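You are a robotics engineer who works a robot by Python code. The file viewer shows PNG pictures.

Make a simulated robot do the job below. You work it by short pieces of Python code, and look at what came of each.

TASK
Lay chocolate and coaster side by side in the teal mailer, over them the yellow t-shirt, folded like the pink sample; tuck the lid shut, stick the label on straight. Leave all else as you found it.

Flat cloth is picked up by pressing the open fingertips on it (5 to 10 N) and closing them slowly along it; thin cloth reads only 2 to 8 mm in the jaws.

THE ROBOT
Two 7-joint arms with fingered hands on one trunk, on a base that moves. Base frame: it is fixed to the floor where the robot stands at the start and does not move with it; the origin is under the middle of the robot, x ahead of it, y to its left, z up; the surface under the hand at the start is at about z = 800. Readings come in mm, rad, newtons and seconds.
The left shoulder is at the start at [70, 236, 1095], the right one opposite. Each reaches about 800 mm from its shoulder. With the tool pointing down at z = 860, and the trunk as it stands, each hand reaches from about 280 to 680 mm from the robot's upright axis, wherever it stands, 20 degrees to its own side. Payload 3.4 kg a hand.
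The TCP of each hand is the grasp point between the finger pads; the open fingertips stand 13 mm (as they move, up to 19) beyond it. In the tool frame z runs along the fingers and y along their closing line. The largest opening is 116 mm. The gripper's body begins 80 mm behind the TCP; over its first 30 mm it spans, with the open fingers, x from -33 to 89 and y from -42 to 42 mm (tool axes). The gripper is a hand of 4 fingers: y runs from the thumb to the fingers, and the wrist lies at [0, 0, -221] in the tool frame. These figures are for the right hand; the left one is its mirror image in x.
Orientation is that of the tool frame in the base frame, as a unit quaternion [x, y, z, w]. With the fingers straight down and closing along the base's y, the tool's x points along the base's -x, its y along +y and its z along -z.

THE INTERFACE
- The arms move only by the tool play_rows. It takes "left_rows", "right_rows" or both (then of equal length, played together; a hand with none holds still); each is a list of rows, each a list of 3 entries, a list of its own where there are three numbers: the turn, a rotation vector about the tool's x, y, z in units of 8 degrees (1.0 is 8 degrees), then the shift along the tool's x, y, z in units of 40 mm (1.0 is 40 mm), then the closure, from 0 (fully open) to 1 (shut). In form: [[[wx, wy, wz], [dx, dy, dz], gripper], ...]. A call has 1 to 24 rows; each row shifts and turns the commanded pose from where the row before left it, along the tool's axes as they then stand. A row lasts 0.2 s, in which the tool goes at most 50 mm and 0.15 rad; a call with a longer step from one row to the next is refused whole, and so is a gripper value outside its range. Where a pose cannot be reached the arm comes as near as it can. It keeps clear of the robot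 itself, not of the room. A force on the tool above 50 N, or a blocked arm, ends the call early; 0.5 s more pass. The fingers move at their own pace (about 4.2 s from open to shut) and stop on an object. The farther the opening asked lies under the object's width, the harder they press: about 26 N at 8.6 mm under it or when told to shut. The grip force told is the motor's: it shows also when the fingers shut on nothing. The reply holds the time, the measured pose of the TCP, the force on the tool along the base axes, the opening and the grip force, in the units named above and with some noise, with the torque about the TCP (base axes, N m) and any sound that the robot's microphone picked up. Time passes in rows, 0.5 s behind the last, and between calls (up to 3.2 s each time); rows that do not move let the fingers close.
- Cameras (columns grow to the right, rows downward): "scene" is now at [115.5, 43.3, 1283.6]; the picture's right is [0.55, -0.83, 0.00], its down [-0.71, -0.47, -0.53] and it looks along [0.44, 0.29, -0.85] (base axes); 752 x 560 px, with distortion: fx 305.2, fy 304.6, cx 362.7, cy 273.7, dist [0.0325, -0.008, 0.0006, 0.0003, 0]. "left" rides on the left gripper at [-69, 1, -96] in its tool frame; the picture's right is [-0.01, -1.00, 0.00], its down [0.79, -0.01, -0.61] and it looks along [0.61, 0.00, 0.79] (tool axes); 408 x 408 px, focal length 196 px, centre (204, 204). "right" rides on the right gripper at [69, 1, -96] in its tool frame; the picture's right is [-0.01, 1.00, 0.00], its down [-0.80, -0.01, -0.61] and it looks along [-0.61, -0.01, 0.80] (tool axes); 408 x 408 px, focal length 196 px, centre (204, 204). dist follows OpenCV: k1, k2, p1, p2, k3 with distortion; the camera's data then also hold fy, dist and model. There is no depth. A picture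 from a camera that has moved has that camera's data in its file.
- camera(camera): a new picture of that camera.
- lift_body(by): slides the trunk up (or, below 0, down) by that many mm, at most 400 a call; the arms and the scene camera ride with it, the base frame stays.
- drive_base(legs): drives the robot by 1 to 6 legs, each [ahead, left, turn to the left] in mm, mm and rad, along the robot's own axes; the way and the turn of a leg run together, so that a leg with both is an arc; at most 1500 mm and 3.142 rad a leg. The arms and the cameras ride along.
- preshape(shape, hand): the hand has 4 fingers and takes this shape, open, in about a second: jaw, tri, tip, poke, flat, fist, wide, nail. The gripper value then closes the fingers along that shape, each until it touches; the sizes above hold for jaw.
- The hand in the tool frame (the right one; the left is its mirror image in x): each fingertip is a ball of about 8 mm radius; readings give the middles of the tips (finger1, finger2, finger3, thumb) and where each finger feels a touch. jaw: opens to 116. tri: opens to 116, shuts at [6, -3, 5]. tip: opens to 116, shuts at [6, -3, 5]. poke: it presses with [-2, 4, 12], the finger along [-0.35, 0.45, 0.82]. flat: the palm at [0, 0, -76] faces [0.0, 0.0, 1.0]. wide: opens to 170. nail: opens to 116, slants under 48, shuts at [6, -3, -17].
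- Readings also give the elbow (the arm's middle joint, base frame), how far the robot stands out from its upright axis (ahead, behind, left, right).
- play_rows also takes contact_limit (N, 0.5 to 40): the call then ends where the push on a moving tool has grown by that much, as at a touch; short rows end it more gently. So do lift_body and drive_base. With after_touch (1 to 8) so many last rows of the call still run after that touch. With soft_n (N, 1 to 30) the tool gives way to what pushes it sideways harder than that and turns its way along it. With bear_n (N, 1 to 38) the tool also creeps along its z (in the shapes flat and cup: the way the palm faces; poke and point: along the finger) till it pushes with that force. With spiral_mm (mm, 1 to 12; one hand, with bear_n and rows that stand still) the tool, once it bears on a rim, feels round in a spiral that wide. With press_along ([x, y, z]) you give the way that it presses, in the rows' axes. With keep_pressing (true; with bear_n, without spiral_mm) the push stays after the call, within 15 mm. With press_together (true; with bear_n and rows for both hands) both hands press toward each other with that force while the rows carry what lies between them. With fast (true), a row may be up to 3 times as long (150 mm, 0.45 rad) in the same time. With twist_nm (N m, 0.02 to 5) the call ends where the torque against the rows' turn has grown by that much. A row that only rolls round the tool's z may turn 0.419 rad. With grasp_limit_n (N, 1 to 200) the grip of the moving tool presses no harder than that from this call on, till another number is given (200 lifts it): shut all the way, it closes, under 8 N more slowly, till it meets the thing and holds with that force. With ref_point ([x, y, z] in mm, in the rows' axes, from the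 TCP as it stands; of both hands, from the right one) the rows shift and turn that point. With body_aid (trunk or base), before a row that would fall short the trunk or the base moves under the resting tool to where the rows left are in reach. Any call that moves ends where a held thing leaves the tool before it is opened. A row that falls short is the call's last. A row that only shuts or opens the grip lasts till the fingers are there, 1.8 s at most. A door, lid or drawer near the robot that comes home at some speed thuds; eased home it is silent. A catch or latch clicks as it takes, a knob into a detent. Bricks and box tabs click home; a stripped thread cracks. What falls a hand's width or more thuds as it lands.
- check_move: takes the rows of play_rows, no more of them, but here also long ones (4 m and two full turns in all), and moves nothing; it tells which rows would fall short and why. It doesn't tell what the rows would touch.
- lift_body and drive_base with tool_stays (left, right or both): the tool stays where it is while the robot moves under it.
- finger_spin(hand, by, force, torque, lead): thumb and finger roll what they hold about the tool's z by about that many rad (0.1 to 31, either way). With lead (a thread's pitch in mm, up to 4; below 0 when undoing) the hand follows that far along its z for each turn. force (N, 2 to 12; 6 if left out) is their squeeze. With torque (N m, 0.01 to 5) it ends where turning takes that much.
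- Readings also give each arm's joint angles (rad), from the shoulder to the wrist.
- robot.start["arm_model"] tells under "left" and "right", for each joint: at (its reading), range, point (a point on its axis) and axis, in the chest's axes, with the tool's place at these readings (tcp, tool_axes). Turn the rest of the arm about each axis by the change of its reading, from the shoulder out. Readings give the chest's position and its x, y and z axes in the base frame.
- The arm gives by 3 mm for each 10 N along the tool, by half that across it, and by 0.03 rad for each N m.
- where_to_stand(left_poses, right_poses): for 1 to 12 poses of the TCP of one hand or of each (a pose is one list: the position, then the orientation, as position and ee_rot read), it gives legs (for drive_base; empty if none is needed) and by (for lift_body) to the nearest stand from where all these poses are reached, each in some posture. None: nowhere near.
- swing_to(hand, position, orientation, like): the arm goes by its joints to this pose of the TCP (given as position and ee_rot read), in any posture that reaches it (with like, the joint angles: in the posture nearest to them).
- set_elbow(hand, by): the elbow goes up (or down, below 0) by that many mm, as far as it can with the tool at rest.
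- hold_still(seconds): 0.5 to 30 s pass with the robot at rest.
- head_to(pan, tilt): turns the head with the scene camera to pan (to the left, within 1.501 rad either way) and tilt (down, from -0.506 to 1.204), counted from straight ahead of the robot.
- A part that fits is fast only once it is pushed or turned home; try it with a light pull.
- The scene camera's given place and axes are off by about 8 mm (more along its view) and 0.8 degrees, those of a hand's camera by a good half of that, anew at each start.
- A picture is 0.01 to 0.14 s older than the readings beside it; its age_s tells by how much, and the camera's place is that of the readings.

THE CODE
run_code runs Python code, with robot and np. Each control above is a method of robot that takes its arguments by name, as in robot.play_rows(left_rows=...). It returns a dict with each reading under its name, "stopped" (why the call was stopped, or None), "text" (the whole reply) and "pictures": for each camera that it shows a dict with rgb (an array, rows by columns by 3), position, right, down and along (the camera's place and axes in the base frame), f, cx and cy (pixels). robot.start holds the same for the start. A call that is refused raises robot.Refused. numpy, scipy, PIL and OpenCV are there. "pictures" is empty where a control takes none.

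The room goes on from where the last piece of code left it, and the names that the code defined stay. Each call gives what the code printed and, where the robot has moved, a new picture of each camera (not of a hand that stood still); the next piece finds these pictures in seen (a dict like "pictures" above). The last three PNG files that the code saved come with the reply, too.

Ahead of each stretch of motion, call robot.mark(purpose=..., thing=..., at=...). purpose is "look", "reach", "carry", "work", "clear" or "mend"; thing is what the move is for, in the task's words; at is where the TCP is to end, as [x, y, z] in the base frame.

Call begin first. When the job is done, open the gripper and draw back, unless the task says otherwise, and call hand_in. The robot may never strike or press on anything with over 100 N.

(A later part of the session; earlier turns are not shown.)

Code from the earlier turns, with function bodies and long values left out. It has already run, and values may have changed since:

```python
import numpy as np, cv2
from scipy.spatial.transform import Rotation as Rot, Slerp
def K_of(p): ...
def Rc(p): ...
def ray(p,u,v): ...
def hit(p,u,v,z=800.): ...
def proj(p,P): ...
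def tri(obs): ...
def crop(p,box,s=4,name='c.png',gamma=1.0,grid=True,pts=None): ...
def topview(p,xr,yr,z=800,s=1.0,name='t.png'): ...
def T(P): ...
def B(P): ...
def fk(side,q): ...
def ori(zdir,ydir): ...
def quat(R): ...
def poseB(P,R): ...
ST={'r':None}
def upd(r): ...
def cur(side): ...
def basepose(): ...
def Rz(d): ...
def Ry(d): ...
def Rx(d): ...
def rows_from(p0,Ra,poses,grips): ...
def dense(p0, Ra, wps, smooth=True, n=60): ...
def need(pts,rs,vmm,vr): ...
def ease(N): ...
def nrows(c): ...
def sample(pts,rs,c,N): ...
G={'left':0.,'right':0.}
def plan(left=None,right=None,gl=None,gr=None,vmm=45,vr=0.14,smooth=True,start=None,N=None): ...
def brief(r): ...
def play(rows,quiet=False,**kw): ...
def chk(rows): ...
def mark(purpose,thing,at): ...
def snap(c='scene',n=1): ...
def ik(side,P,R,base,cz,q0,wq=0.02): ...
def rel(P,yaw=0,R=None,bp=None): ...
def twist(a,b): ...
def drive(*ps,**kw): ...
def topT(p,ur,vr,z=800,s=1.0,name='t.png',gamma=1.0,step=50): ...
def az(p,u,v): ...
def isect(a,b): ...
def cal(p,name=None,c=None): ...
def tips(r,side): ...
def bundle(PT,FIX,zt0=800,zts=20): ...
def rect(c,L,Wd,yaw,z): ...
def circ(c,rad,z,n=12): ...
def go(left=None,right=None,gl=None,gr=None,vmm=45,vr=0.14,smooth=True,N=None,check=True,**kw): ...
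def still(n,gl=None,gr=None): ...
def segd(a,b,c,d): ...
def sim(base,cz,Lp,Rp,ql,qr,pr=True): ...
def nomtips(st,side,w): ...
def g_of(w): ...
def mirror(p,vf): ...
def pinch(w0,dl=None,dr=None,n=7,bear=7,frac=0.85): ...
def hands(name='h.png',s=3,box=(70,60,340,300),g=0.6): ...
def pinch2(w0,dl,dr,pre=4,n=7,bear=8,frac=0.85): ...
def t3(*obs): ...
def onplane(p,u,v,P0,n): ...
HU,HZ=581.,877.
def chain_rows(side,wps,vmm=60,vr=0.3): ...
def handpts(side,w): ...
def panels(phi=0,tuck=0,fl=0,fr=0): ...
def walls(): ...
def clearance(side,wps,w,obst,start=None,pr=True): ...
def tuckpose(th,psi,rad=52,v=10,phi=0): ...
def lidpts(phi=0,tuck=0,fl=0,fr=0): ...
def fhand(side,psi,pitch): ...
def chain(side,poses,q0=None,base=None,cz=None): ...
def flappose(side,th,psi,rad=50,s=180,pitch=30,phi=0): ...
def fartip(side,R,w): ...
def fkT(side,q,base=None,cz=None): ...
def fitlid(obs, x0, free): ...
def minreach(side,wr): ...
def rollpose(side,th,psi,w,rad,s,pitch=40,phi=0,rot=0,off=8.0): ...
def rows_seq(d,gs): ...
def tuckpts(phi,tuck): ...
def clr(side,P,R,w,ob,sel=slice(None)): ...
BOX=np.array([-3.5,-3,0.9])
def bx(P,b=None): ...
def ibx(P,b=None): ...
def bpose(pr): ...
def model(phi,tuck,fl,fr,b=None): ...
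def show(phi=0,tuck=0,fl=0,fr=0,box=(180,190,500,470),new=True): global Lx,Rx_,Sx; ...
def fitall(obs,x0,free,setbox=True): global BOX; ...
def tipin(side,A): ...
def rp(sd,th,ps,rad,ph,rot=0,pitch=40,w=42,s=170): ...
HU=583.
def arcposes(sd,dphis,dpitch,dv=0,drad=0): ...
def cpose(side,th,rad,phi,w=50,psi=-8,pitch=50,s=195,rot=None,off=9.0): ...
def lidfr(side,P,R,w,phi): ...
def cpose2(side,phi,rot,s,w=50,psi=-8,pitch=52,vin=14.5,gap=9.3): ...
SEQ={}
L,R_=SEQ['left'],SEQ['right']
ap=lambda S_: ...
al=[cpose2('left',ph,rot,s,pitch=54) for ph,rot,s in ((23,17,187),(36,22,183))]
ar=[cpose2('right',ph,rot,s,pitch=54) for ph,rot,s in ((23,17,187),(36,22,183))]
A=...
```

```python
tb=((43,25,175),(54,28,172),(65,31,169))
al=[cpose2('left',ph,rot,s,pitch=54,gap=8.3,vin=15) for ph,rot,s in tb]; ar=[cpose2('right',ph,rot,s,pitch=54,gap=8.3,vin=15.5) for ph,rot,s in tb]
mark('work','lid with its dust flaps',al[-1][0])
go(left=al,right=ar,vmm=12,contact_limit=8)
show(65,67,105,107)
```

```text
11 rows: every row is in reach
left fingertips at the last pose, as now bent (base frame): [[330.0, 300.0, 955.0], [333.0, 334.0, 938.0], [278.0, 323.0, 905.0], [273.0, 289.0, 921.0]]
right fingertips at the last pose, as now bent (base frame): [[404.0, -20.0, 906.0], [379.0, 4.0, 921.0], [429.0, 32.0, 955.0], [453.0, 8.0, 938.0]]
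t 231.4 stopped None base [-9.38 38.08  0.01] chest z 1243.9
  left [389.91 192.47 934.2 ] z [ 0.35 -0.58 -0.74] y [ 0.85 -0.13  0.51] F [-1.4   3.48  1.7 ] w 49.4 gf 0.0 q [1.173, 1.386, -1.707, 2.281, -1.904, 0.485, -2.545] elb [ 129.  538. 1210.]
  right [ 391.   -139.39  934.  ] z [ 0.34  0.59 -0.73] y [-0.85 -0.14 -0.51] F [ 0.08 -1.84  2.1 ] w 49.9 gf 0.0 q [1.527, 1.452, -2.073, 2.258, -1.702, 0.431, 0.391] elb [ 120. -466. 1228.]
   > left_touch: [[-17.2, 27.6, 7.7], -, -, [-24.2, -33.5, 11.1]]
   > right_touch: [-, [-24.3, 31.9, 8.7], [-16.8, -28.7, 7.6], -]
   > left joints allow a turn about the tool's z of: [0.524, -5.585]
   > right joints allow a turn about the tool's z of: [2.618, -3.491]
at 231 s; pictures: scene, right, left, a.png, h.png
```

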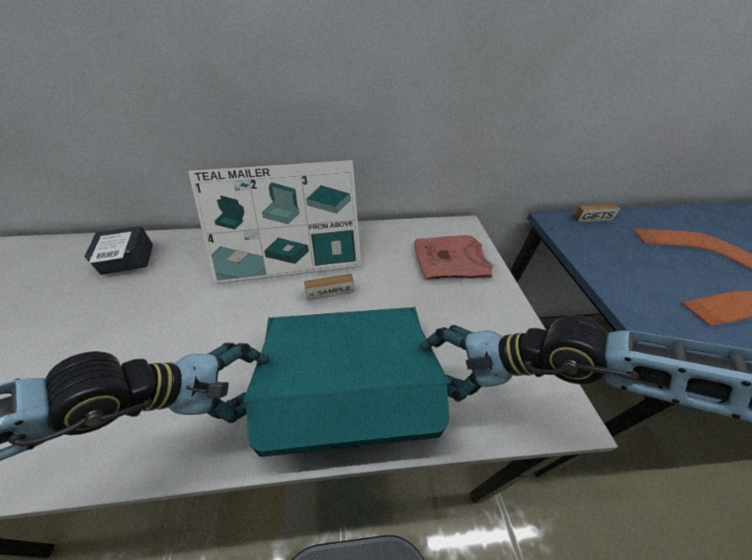

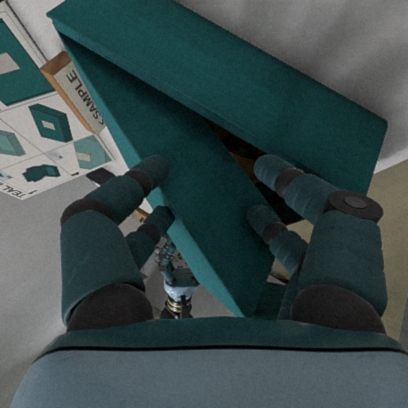

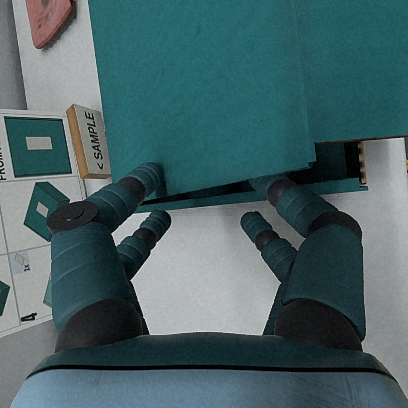

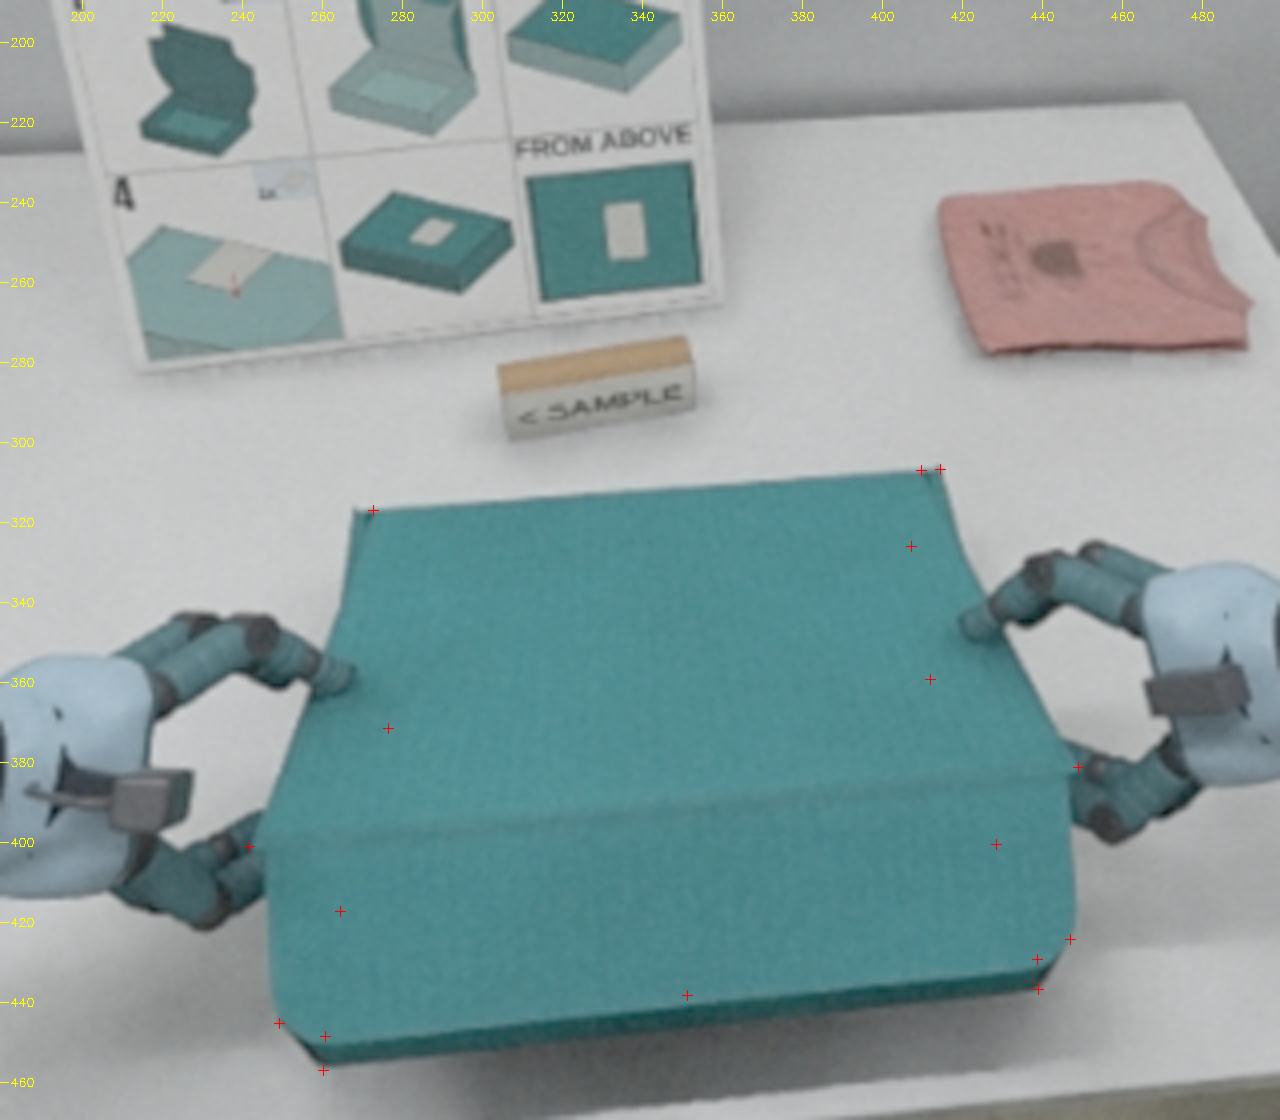

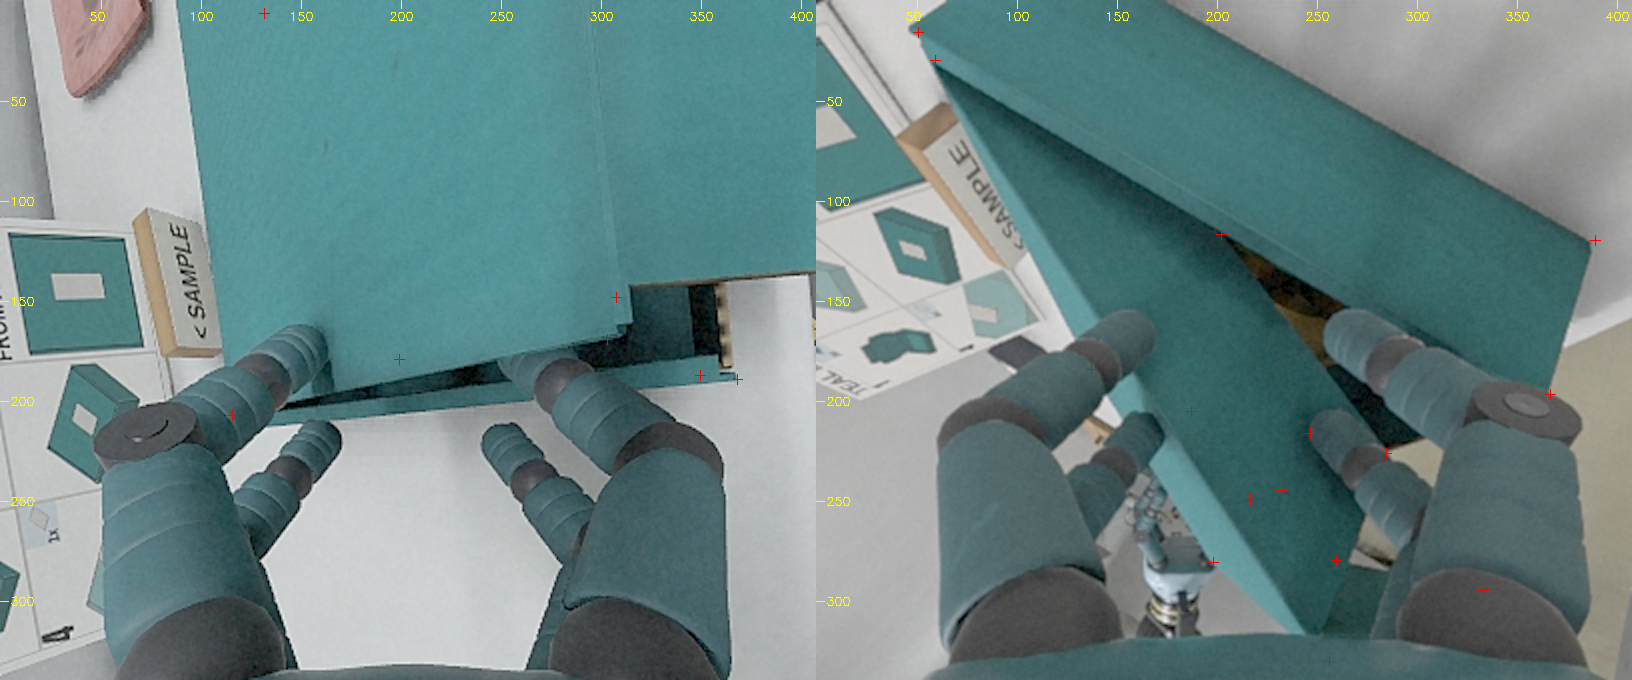

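```python
crop(Sx,(235,300,300,460),7,'a.png',0.45); crop(Sx,(395,295,460,445),7,'b.png',0.45)
A=fitall([(Sx,12,260,455.7),(Sx,14,439,436.3),(Sx,15,414.5,306.3),(Sx,0,242.5,399.5),(Sx,1,448,381.5),(Sx,5,351,441.3),(Rx_,14,387,122),(Rx_,3,58,31),(Rx_,15,46,14),(Rx_,1,250,318),(Rx_,10,272,258),(Lx,0,310,165),(Lx,11,368,189)],dict(phi=64,tuck=67,fl=104,fr=107),['phi','tuck','fr'])
for sd in ('left','right'): print(lidfr(sd,*cur(sd),50,A['phi']))
```

```text
box [-19.1  -4.1   0.5] {'phi': 65.1, 'tuck': 59.0, 'fr': 129.3} [ 0.4  1.7  0.2  0.1 -0.4  0.2 -0.4  2.2  1.1 -0.3  0.8 -0.1  0.7 -1.1  0.4 -0.4  1.8  0.9  2.4  4.3 -4.6 -8.  -1.7  1.3  0.4 -0.1]
[[  8.7 -15.4 168.8]
 [-45.5  -6.  205.4]
 [ -0.3  15.  147.9]
 [-54.4  24.4 184.5]]
[[  7.9 -15.1 170.1]
 [-46.2  -6.3 206.9]
 [ -1.3  15.3 149.3]
 [-55.3  24.2 186.1]]
at 231 s; pictures: a.png, b.png
```

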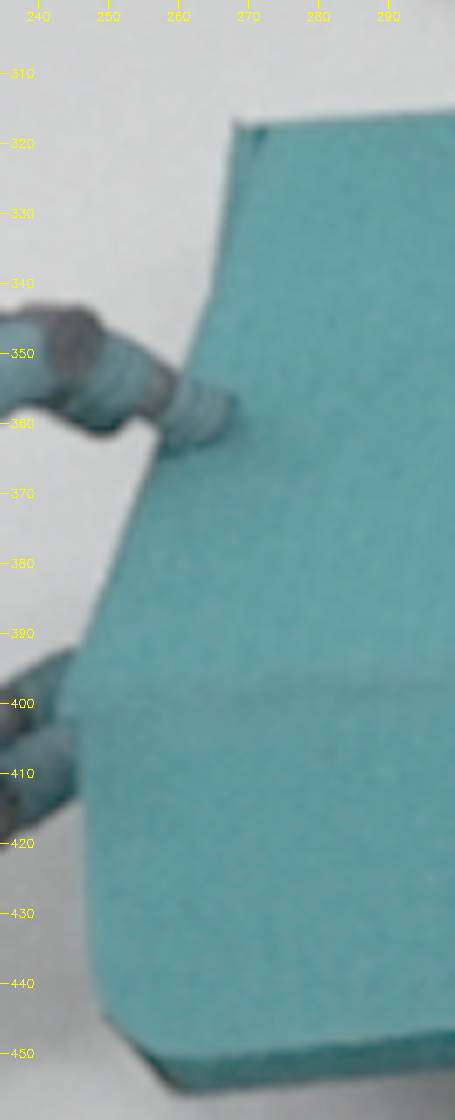

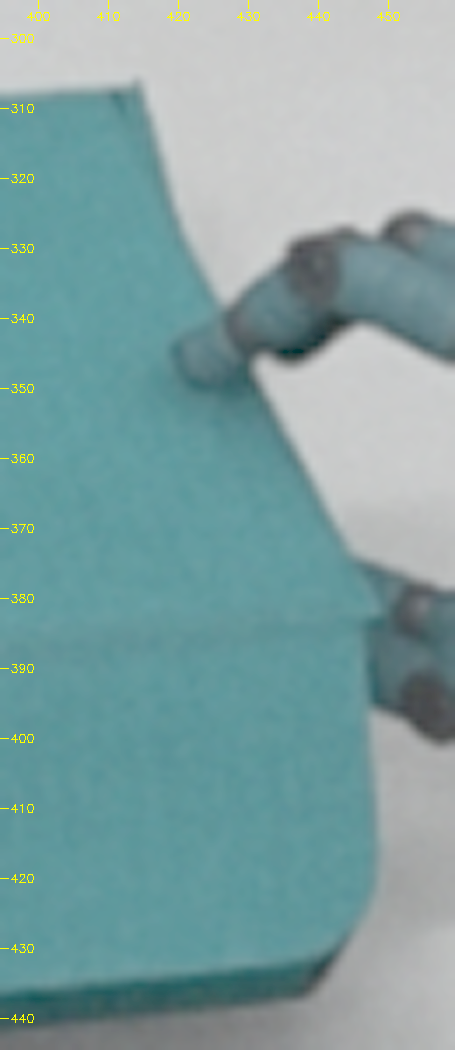

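```python
def gpose(al,th,a=70,r=48,v=20,up=0,off=9.0,out=0):
    A_=np.radians(al); t=np.radians(th)
    ex=np.array([-np.cos(A_),0,np.sin(A_)]); ey=np.array([np.sin(A_),0,np.cos(A_)])
    K=np.array([HU-1,v,HZ])+256*ex
    U=K-a*ex+off*ey; Lw=K+r*(np.cos(t)*ex-np.sin(t)*ey)+(off+out)*(np.sin(t)*ex+np.cos(t)*ey)
    y=Lw-U; d=np.linalg.norm(y); y/=d; x=np.array([0,-1.,0]); z=np.cross(x,y)
    P,R=bpose(((U+Lw)/2-(5+up)*z,np.stack([x,y,z],1))); return P,R,d-16
for al,th in ((25,67),(22,75),(20,90),(19,102),(16,102),(13.5,100)):
    P,R,w=gpose(al,th); print(al,th,P,R[:,2],round(w,1))
PHI=65.
p0,Ra=cur('right'); Pg,Rg,wg=gpose(25,67,up=16,out=3)
sl=Slerp([0,1],Rot.from_matrix([Ra,Rg]))
wr=[(p0+[-2,-30,14],sl(0.1).as_matrix()),(np.array([362,-168,995.]),sl(0.6).as_matrix()),(np.array([350,-110,1008.]),sl(0.95).as_matrix()),(Pg+[0,-25,8],Rg),(Pg,Rg)]
ob=bx(np.vstack([panels(PHI,67,92,92),walls()]))
clearance('right',wr,55,ob); clearance('right',wr,96,ob)
chain('right',wr+[gpose(al,th)[:2] for al,th in ((20,90),(16,102),(13.5,100),(0,85))])
pl,Rl=cur('left'); tt=np.array(ST['r']['left_fingertips'][0]); tip=pl+Rl@tt
ax=Rz(BOX[2])@Ry(-PHI)@np.array([0,0,1.])
for sg in (1,-1):
    Rn=Rot.from_rotvec(ax*np.radians(20*sg)).as_matrix()@Rl; Pn=tip+[0,-2.8,0]-Rn@tt; print(sg,lidfr('left',Pn,Rn,50,PHI))
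```

```text
25 67 [343.59  15.15 966.76] [ 0.04  0.   -1.  ] 93.0
22 75 [341.04  15.13 952.45] [ 0.14  0.   -0.99] 89.4
20 90 [343.08  15.15 940.61] [ 0.27  0.   -0.96] 81.4
19 102 [346.33  15.17 934.6 ] [ 0.36  0.   -0.93] 73.9
16 102 [343.61  15.15 923.18] [ 0.41  0.   -0.91] 73.9
13.5 100 [341.03  15.13 913.79] [ 0.44  0.   -0.9 ] 75.2
right [-5. -4. -2.  2.  8. 12. 15. 16. 15. 15. 14. 14. 11.  9.  5.  8. 11. 14. 14. 15. 14. 13. 12. 11. 10.  9.  8.  7.  6.  5.  4.]
right [-5. -3.  1.  6. 11. 15. 18. 20. 21. 23. 20. 19. 19. 17. 17. 20. 23. 26. 27. 28. 27. 26. 25. 24. 23. 21. 20. 19. 18. 16. 15.]
right [ 389. -169.  948.] [ 1.58  1.52 -2.03  2.26 -1.62  0.58  0.35] 0.0 0.0 elb [ 100. -471. 1231.]
right [ 362. -168.  995.] [ 1.77  1.38 -1.93  2.39 -1.69  1.13  0.9 ] 0.0 0.0 elb [ 140. -462. 1249.]
right [ 350. -110. 1008.] [ 1.82  0.93 -1.88  2.28 -1.56  1.36  1.32] 0.0 0.0 elb [ 243. -400. 1281.]
right [342. -10. 992.] [ 1.74  0.51 -1.83  2.1  -1.54  1.34  1.57] 0.0 0.0 elb [ 311. -306. 1281.]
right [342.  15. 984.] [ 1.72  0.41 -1.83  2.03 -1.55  1.33  1.6 ] 0.0 0.0 elb [ 320. -281. 1276.]
right [343.  15. 941.] [ 1.67  0.36 -1.96  2.17 -1.97  1.3   1.9 ] 0.0 0.0 elb [ 325. -268. 1260.]
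right [344.  15. 923.] [ 1.64  0.3  -2.04  2.21 -2.2   1.35  2.06] 0.0 0.0 elb [ 329. -254. 1249.]
right [341.  15. 914.] [ 1.61  0.28 -2.07  2.21 -2.26  1.37  2.11] 0.0 0.0 elb [ 330. -248. 1242.]
right [333.  15. 862.] [ 1.47  0.16 -2.23  2.14 -2.56  1.45  2.29] 0.0 0.0 elb [ 330. -219. 1200.]
1 [[  8.  -18.5 168.9]
 [-46.2 -28.2 205.3]
 [-10.8   7.1 147.9]
 [-64.9  -2.7 184.4]]
-1 [[  8.6 -18.  168.9]
 [-39.2   9.4 205.3]
 [ 10.7  13.6 147.9]
 [-37.1  41.  184.4]]
at 231 s; pictures: none, as the robot has not moved
```

```python
rr=plan(right=wr,gr=g_of(wg+1),vmm=28,vr=0.12)['right_rows']; N=len(rr); print(N,[round(np.linalg.norm(r_[1])*40) for r_ in rr])
lp=[]
for f in (0.25,0.6,0.9,1.0):
    Rn=Rot.from_rotvec(ax*np.radians(-23*f)).as_matrix()@Rl; lp.append((tip+[0,-3*f,-0.7*f]-Rn@tt,Rn))
lr=rows_from(pl,Rl,lp,[G['left']]*4)+[[[0,0,0],[0,0,0],G['left']]]*(N-4)
rows={'left_rows':lr,'right_rows':rr}; c=chk(rows)
if 'every row is in reach' in c['text']:
    mark('reach','tuck flap and lid',Pg)
    play(rows)
    show(65,67,90,90)
```

```text
14 [9, 19, 14, 15, 15, 14, 23, 25, 26, 26, 26, 26, 19, 9]
14 rows: every row is in reach
left fingertips at the last pose, as now bent (base frame): [[331.0, 297.0, 955.0], [339.0, 334.0, 949.0], [279.0, 344.0, 923.0], [271.0, 308.0, 928.0]]
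right fingertips at the last pose, as now bent (base frame): [[293.0, 103.0, 979.0], [280.0, 139.0, 979.0], [343.0, 162.0, 980.0], [355.0, 126.0, 979.0]]
t 235.6 stopped None base [-9.38 38.08  0.01] chest z 1243.8
  left [395.06 199.33 943.7 ] z [ 0.27 -0.33 -0.9 ] y [ 0.8  -0.44  0.4 ] F [-0.66  1.41  2.2 ] w 49.7 gf 0.2 q [1.358, 1.225, -1.714, 2.297, -1.97, 0.935, -2.532] elb [ 175.  523. 1215.]
  right [343.65  16.28 983.2 ] z [ 0.02  0.   -1.  ] y [-1.   -0.01 -0.02] F [-0.39 -0.5   0.2 ] w 95.9 gf 0.2 q [1.754, 0.408, -1.857, 2.053, -1.538, 1.304, 1.614] elb [ 322. -280. 1283.]
   > left_touch: [[-19.3, 28.2, 8.6], -, -, -]
   > left joints allow a turn about the tool's z of: [0.524, -5.585]
   > right joints allow a turn about the tool's z of: [1.396, -4.538]
at 236 s; pictures: scene, right, left, a.png, h.png
```

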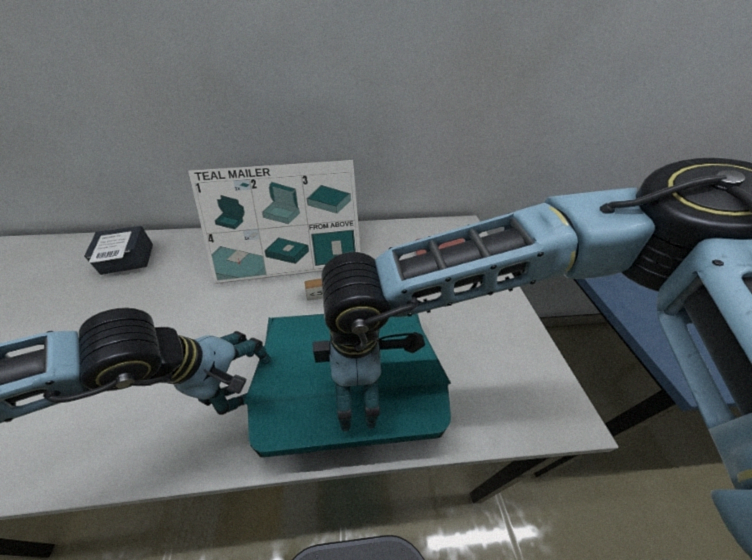

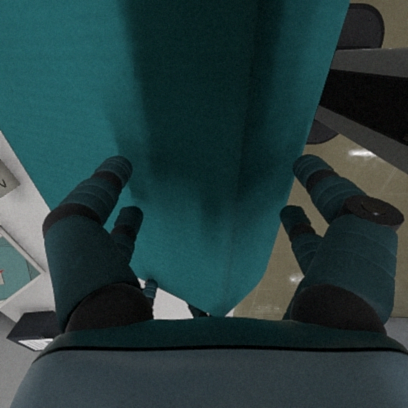

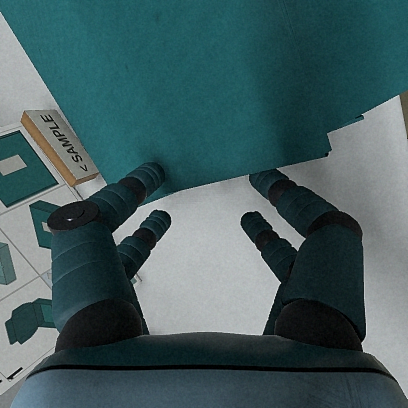

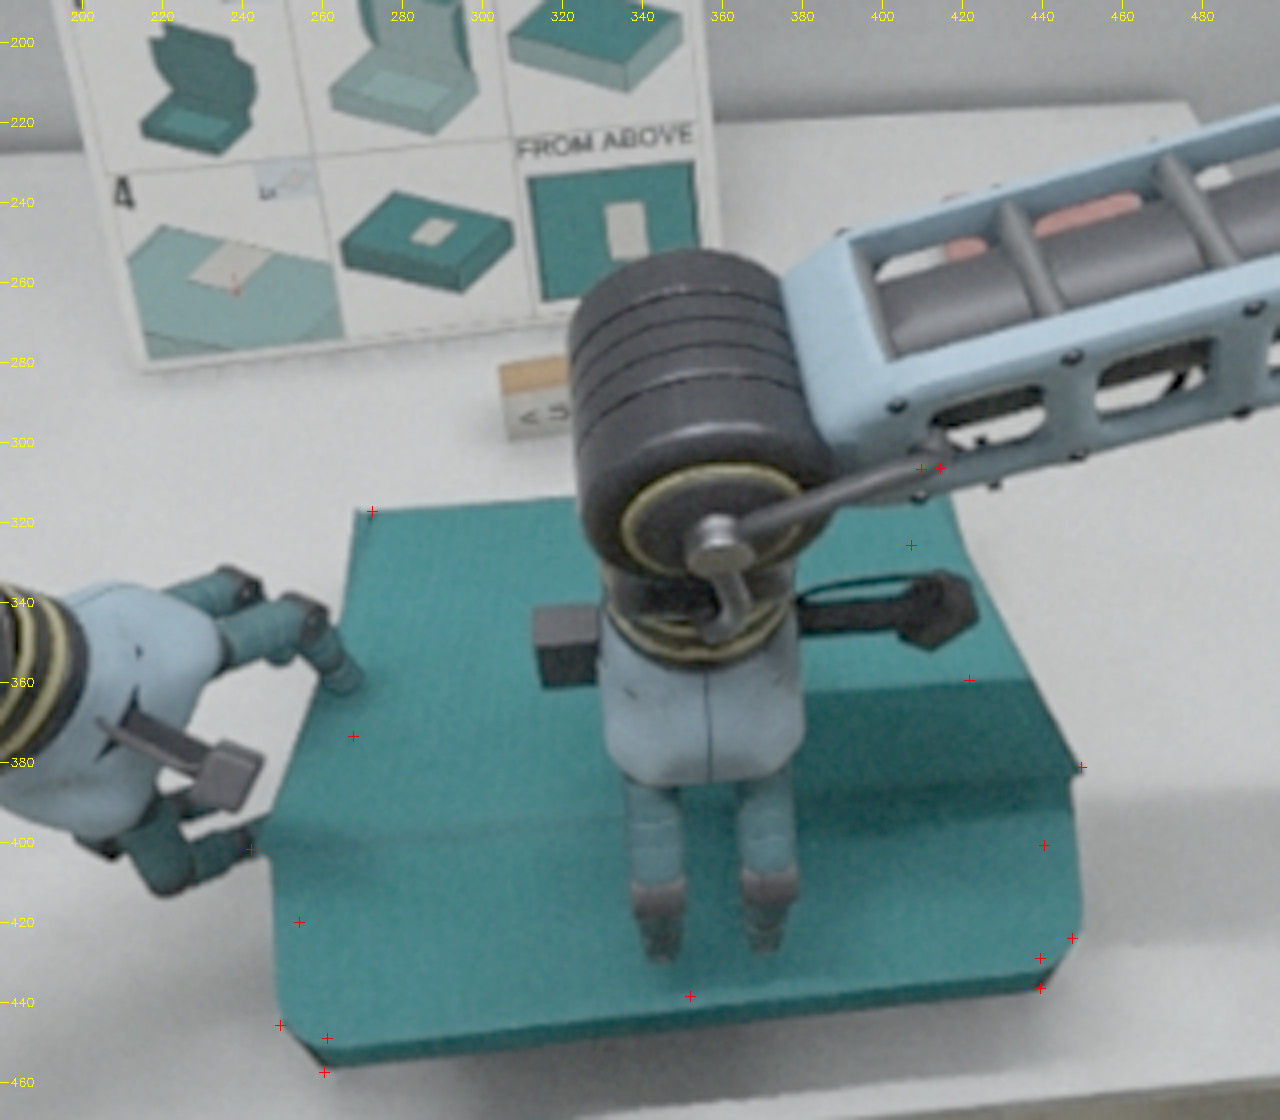

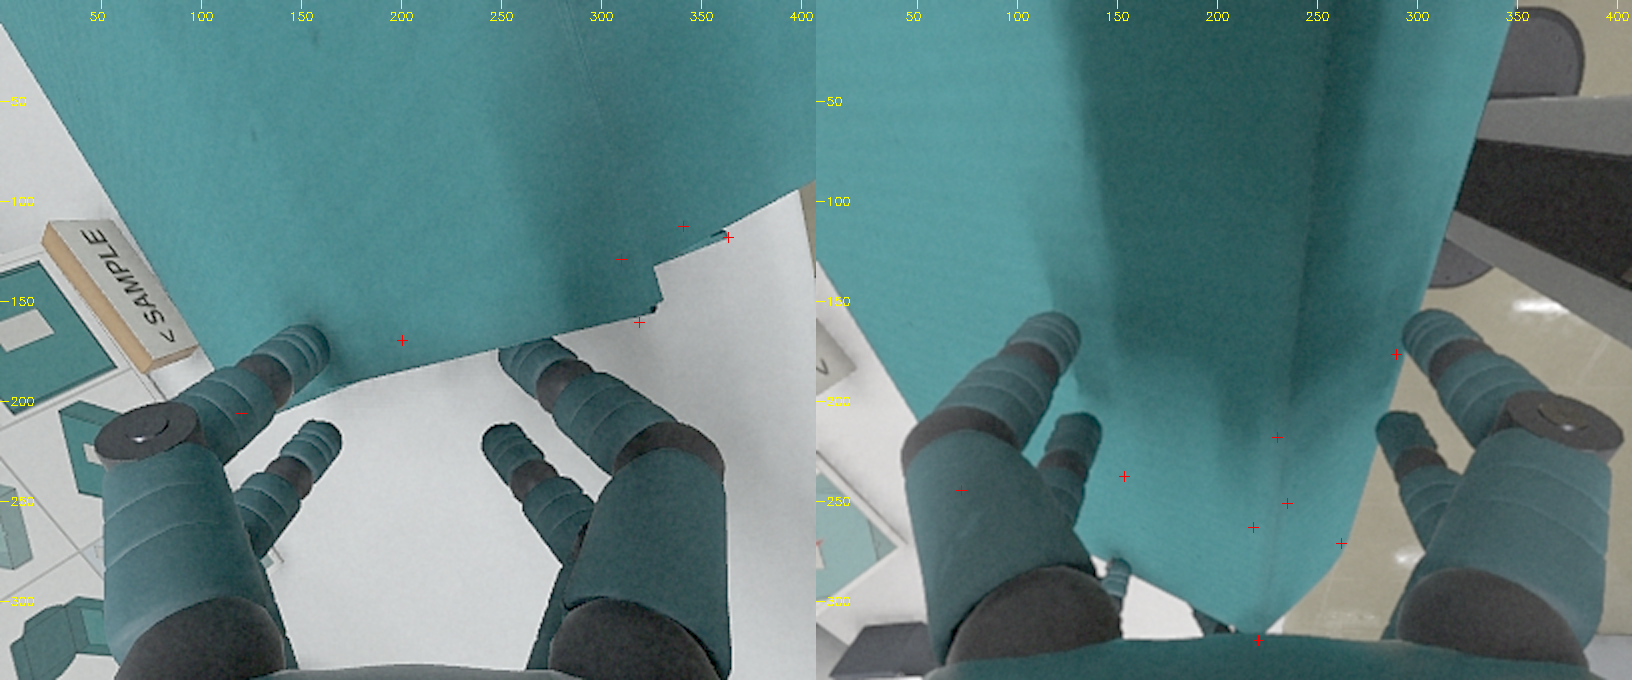

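```python
LL=257.5
def gpose(al,th,a=70,r=48,v=20,up=0,off=8.5,out=0):
    A_=np.radians(al); t=np.radians(th)
    ex=np.array([-np.cos(A_),0,np.sin(A_)]); ey=np.array([np.sin(A_),0,np.cos(A_)])
    K=np.array([HU-1,v,HZ])+LL*ex
    U=K-a*ex+off*ey; Lw=K+r*(np.cos(t)*ex-np.sin(t)*ey)+(off+out)*(np.sin(t)*ex+np.cos(t)*ey)
    y=Lw-U; d=np.linalg.norm(y); y/=d; x=np.array([0,-1.,0]); z=np.cross(x,y)
    P,R=bpose(((U+Lw)/2-(5+up)*z,np.stack([x,y,z],1))); return P,R,d-16
tb=[(25,66,9),(24.6,67,1),(23.6,72,0),(22.7,78,0),(21.9,84,0),(21.2,90,0),(20.6,96,0),(20.1,101,0),(19.7,106,0)]
ps=[gpose(al,th,up=up) for al,th,up in tb]; print([round(p[2]) for p in ps])
ws=[p[2] for p in ps]; gs=[g_of(w) for w in ws[1:]+ws[-1:]]
rows={'right_rows':rows_from(*cur('right'),[p[:2] for p in ps],gs)}; c=chk(rows)
mark('work','tuck flap and lid',ps[-1][0])
play(rows,contact_limit=14)
show(70.3,106,90,90)
print(np.array(ST['r']['right_fingertips']),ibx(T(tips(ST['r'],'right'))))
```

```text
[93, 92, 90, 87, 84, 81, 77, 74, 70]
9 rows: every row is in reach
right fingertips at the last pose, as now bent (base frame): [[281.0, 97.0, 912.0], [268.0, 133.0, 912.0], [366.0, 168.0, 953.0], [379.0, 133.0, 953.0]]
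t 238.5 stopped stopped in row 9 (right hand): the held thing left the tool; the commanded pose is now the measured one base [-9.38 38.08  0.01] chest z 1244.8
  left [394.54 199.09 942.8 ] z [ 0.27 -0.33 -0.9 ] y [ 0.8  -0.44  0.4 ] F [-0.56  0.52  0.2 ] w 49.8 gf 0.0 q [1.354, 1.222, -1.716, 2.292, -1.976, 0.932, -2.532] elb [ 176.  522. 1215.]
  right [346.35  14.35 938.2 ] z [ 0.36  0.   -0.93] y [-0.93  0.   -0.36] F [-0.89 -0.1   2.5 ] w 71.4 gf 0.0 q [1.742, 0.302, -2.053, 2.225, -2.072, 1.283, 2.051] elb [ 330. -254. 1277.]
   > right_touch: [[19.2, 38.1, 8.9], [-19.0, 39.5, 9.6], -, -]
   > right joints allow a turn about the tool's z of: [1.745, -4.887]
   > stopped in row 9 (right hand): the held thing left the tool; the commanded pose is now the measured one
[[ 19.1  43.4   4.9]
 [-18.6  44.9   5.2]
 [-19.3 -42.4   4.6]
 [ 18.8 -44.    4.9]] [[326.52   0.46 917.82]
 [325.55  38.17 917.09]
 [406.67  38.09 949.37]
 [407.95  -0.02 949.57]]
at 239 s; pictures: scene, right, a.png, h.png
```

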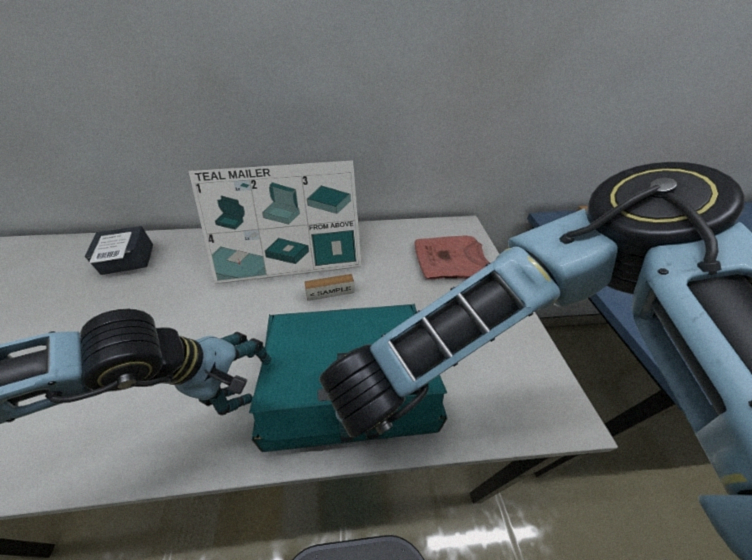

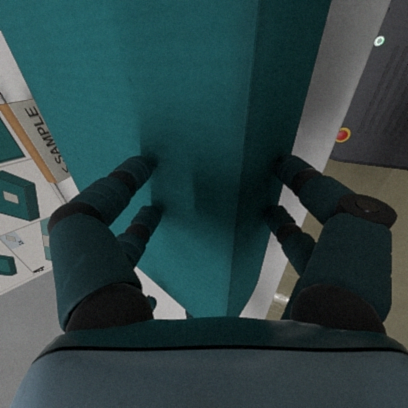

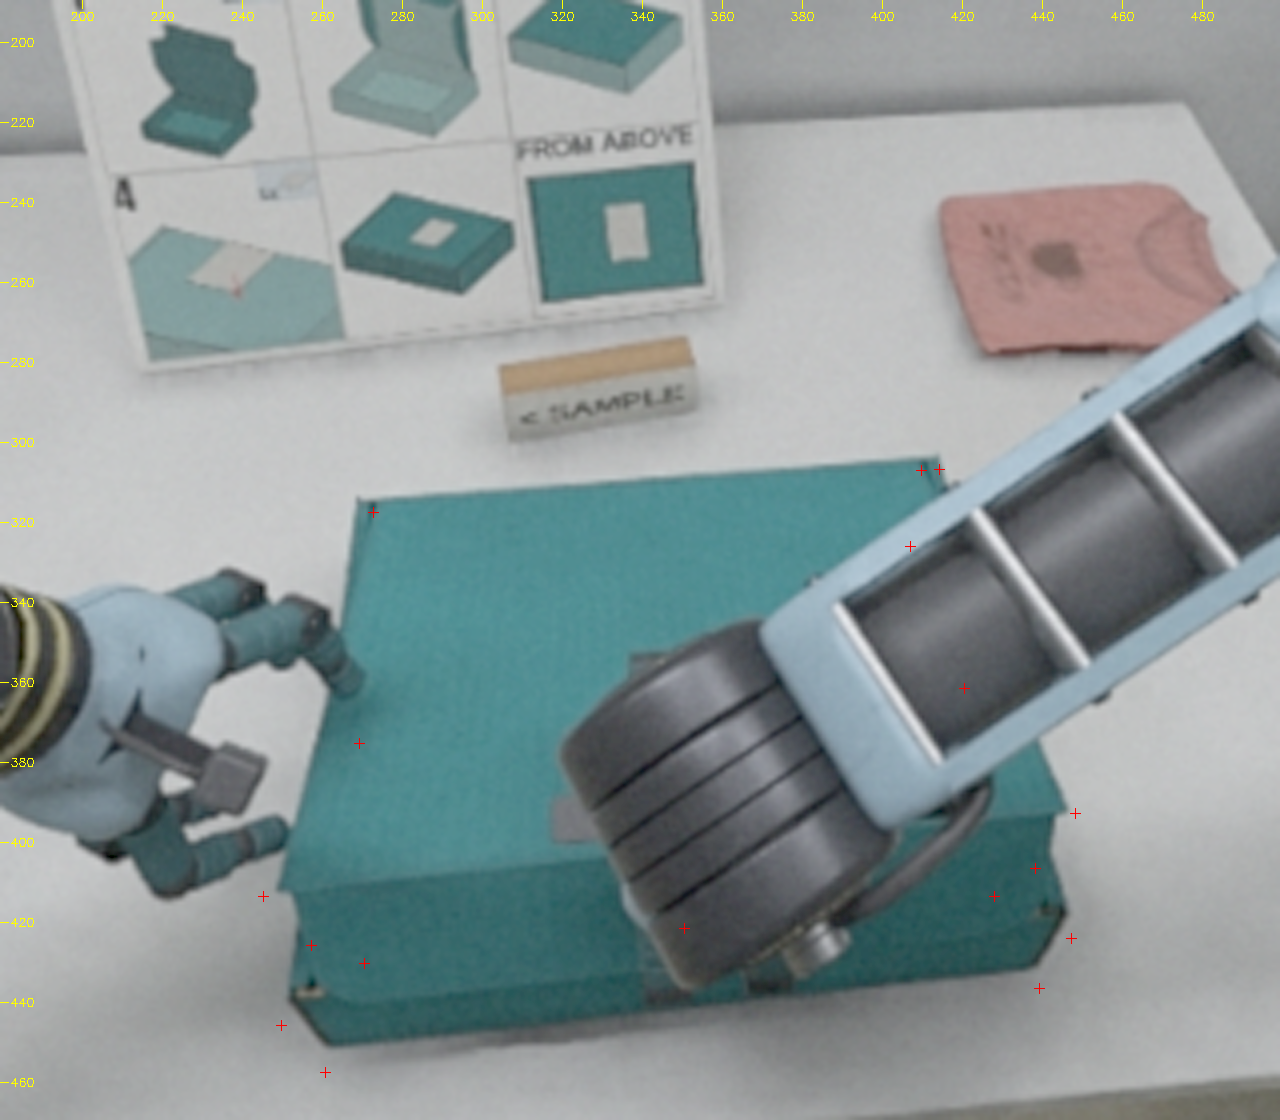

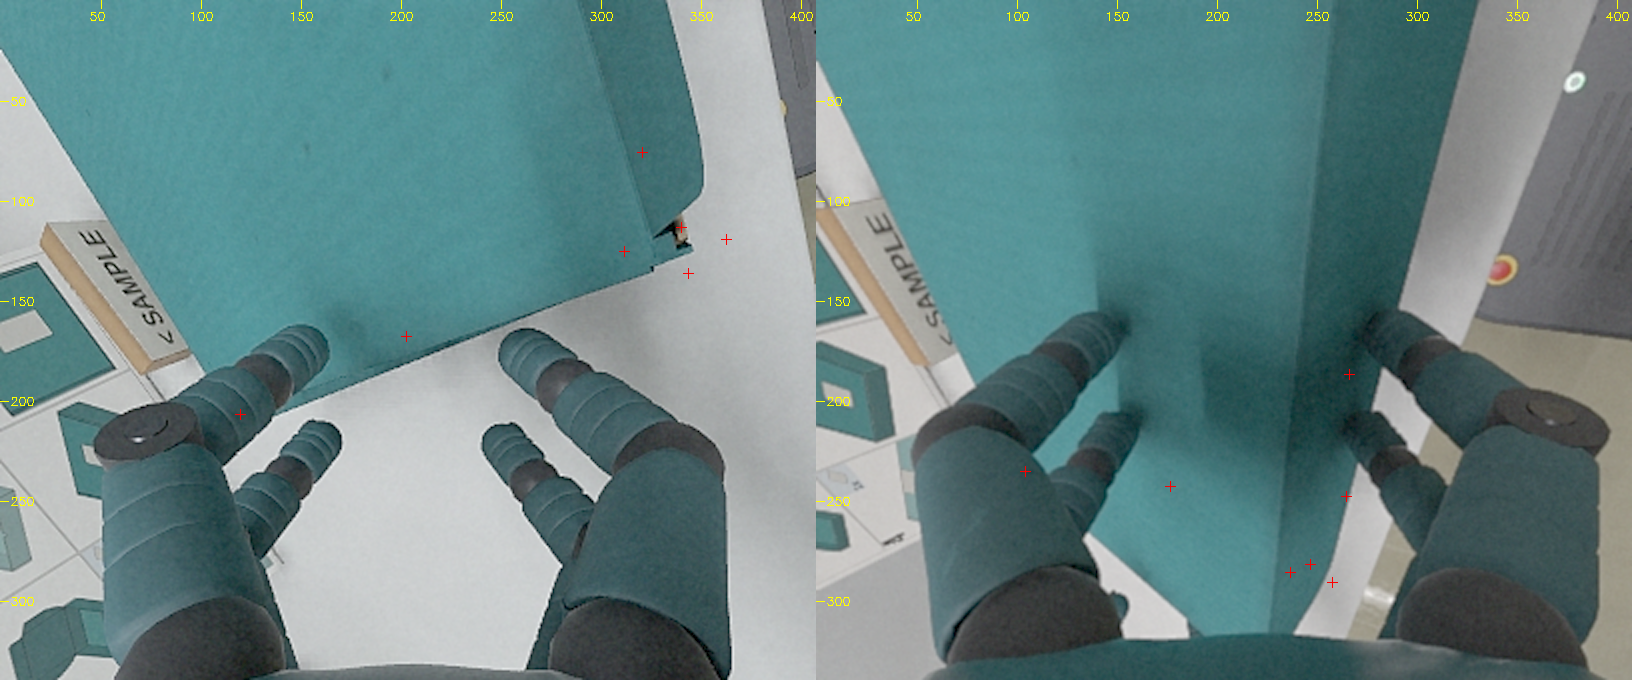

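```python
def lidpts(phi=0,tuck=0,fl=0,fr=0):
    Q=Ry(-phi); t=np.radians(tuck); P=[[1,189,258.5],[1,-127.5,258.5],[0,189.5,0],[0,-127.5,0]]+[[-72*np.sin(t)+1.5*np.cos(t),v,LL+72*np.cos(t)+1.5*np.sin(t)] for v in (-105,31,165)]
    for m,vc,a in ((1,189.5,fl),(-1,-127.5,fr)):
        t=np.radians(a); P+=[[-69*np.sin(t),vc+m*69*np.cos(t),s] for s in (108,224)]
    return B(np.array(P)@Q.T+[HU-1,0,HZ])
crop(Sx,(240,400,300,460),12,'b.png',0.45); crop(Sx,(400,380,460,440),12,'c.png',0.45)
crop(Lx,(290,40,380,150),8,'a.png',0.5)
```

```text
at 239 s; pictures: b.png, c.png, a.png
```

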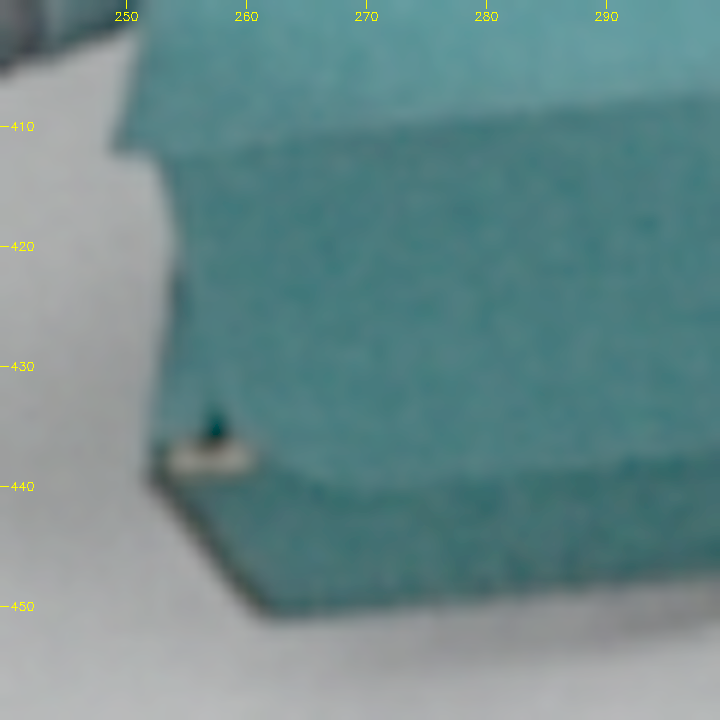

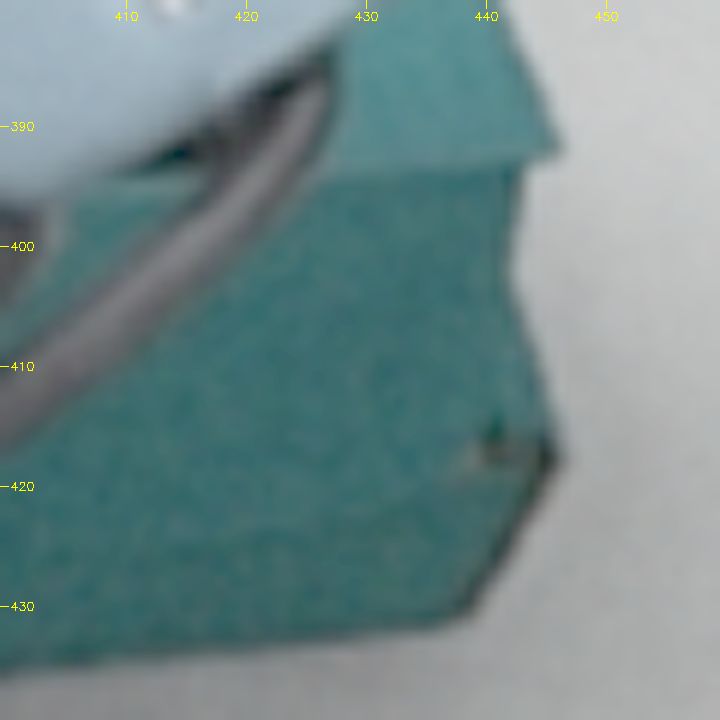

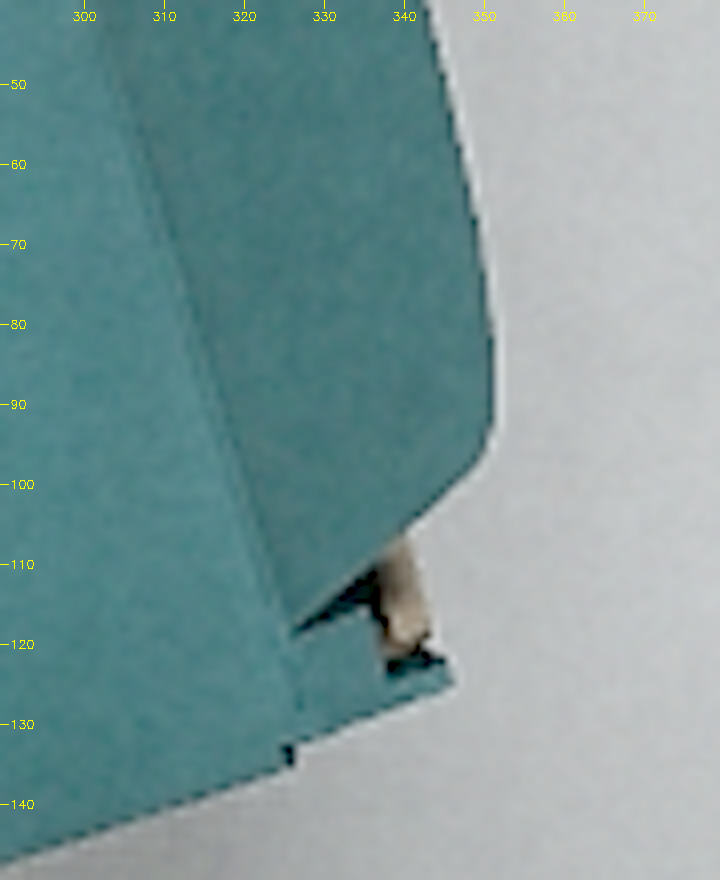

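```python
A=fitall([(Sx,11,251.5,439.3),(Sx,12,261.5,451),(Sx,13,446.5,417.7),(Sx,14,438.3,431.2),(Sx,15,414,303.3),(Sx,0,248.7,412.3),(Sx,1,446.3,392.3),(Sx,4,432,423),(Sx,6,270,440.5),(Lx,0,326.5,134.5),(Lx,11,346,124.5),(Lx,6,350.5,77)],dict(phi=72,tuck=92,fl=90,fr=90),['phi','tuck'])
print(ibx(T(model(**A)))[[0,5,11]])
tp=ibx(T(tips(ST['r'],'right'))); print(tp)
al=np.radians(90-A['phi']); ex=np.array([-np.cos(al),0,np.sin(al)]); ey=np.array([np.sin(al),0,np.cos(al)]); K=np.array([HU-1,0,HZ])+LL*ex; t=np.radians(A['tuck'])
print('upper',(tp[2:]-K)@ex,(tp[2:]-K)@ey,'lower r',(tp[:2]-K)@(np.cos(t)*ex-np.sin(t)*ey),'n',(tp[:2]-K)@(np.sin(t)*ex+np.cos(t)*ey))
show(**A,new=False)
```

```text
box [-9.3 -4.1  0.4] {'phi': 72.9, 'tuck': 90.4} [-0.6 -0.   0.1  0.5 -0.6  0.5 -0.2  0.  -0.4  0.3 -1.2  0.6  0.2  0.5 -2.7  0.1  0.9 -0.1 -0.1  1.2 -0.8  0.8 -2.3 -5.4]
[[335.25 189.   954.05]
 [313.78  31.   884.27]
 [320.94 199.66 878.5 ]]
[[316.77   0.48 917.82]
 [315.78  38.19 917.09]
 [396.9   38.16 949.37]
 [398.19   0.05 949.57]]
upper [-59.29 -60.47] [14.68 15.25] lower r [39.01 39.99] n [8.28 9.02]
at 239 s; pictures: a.png, h.png
```

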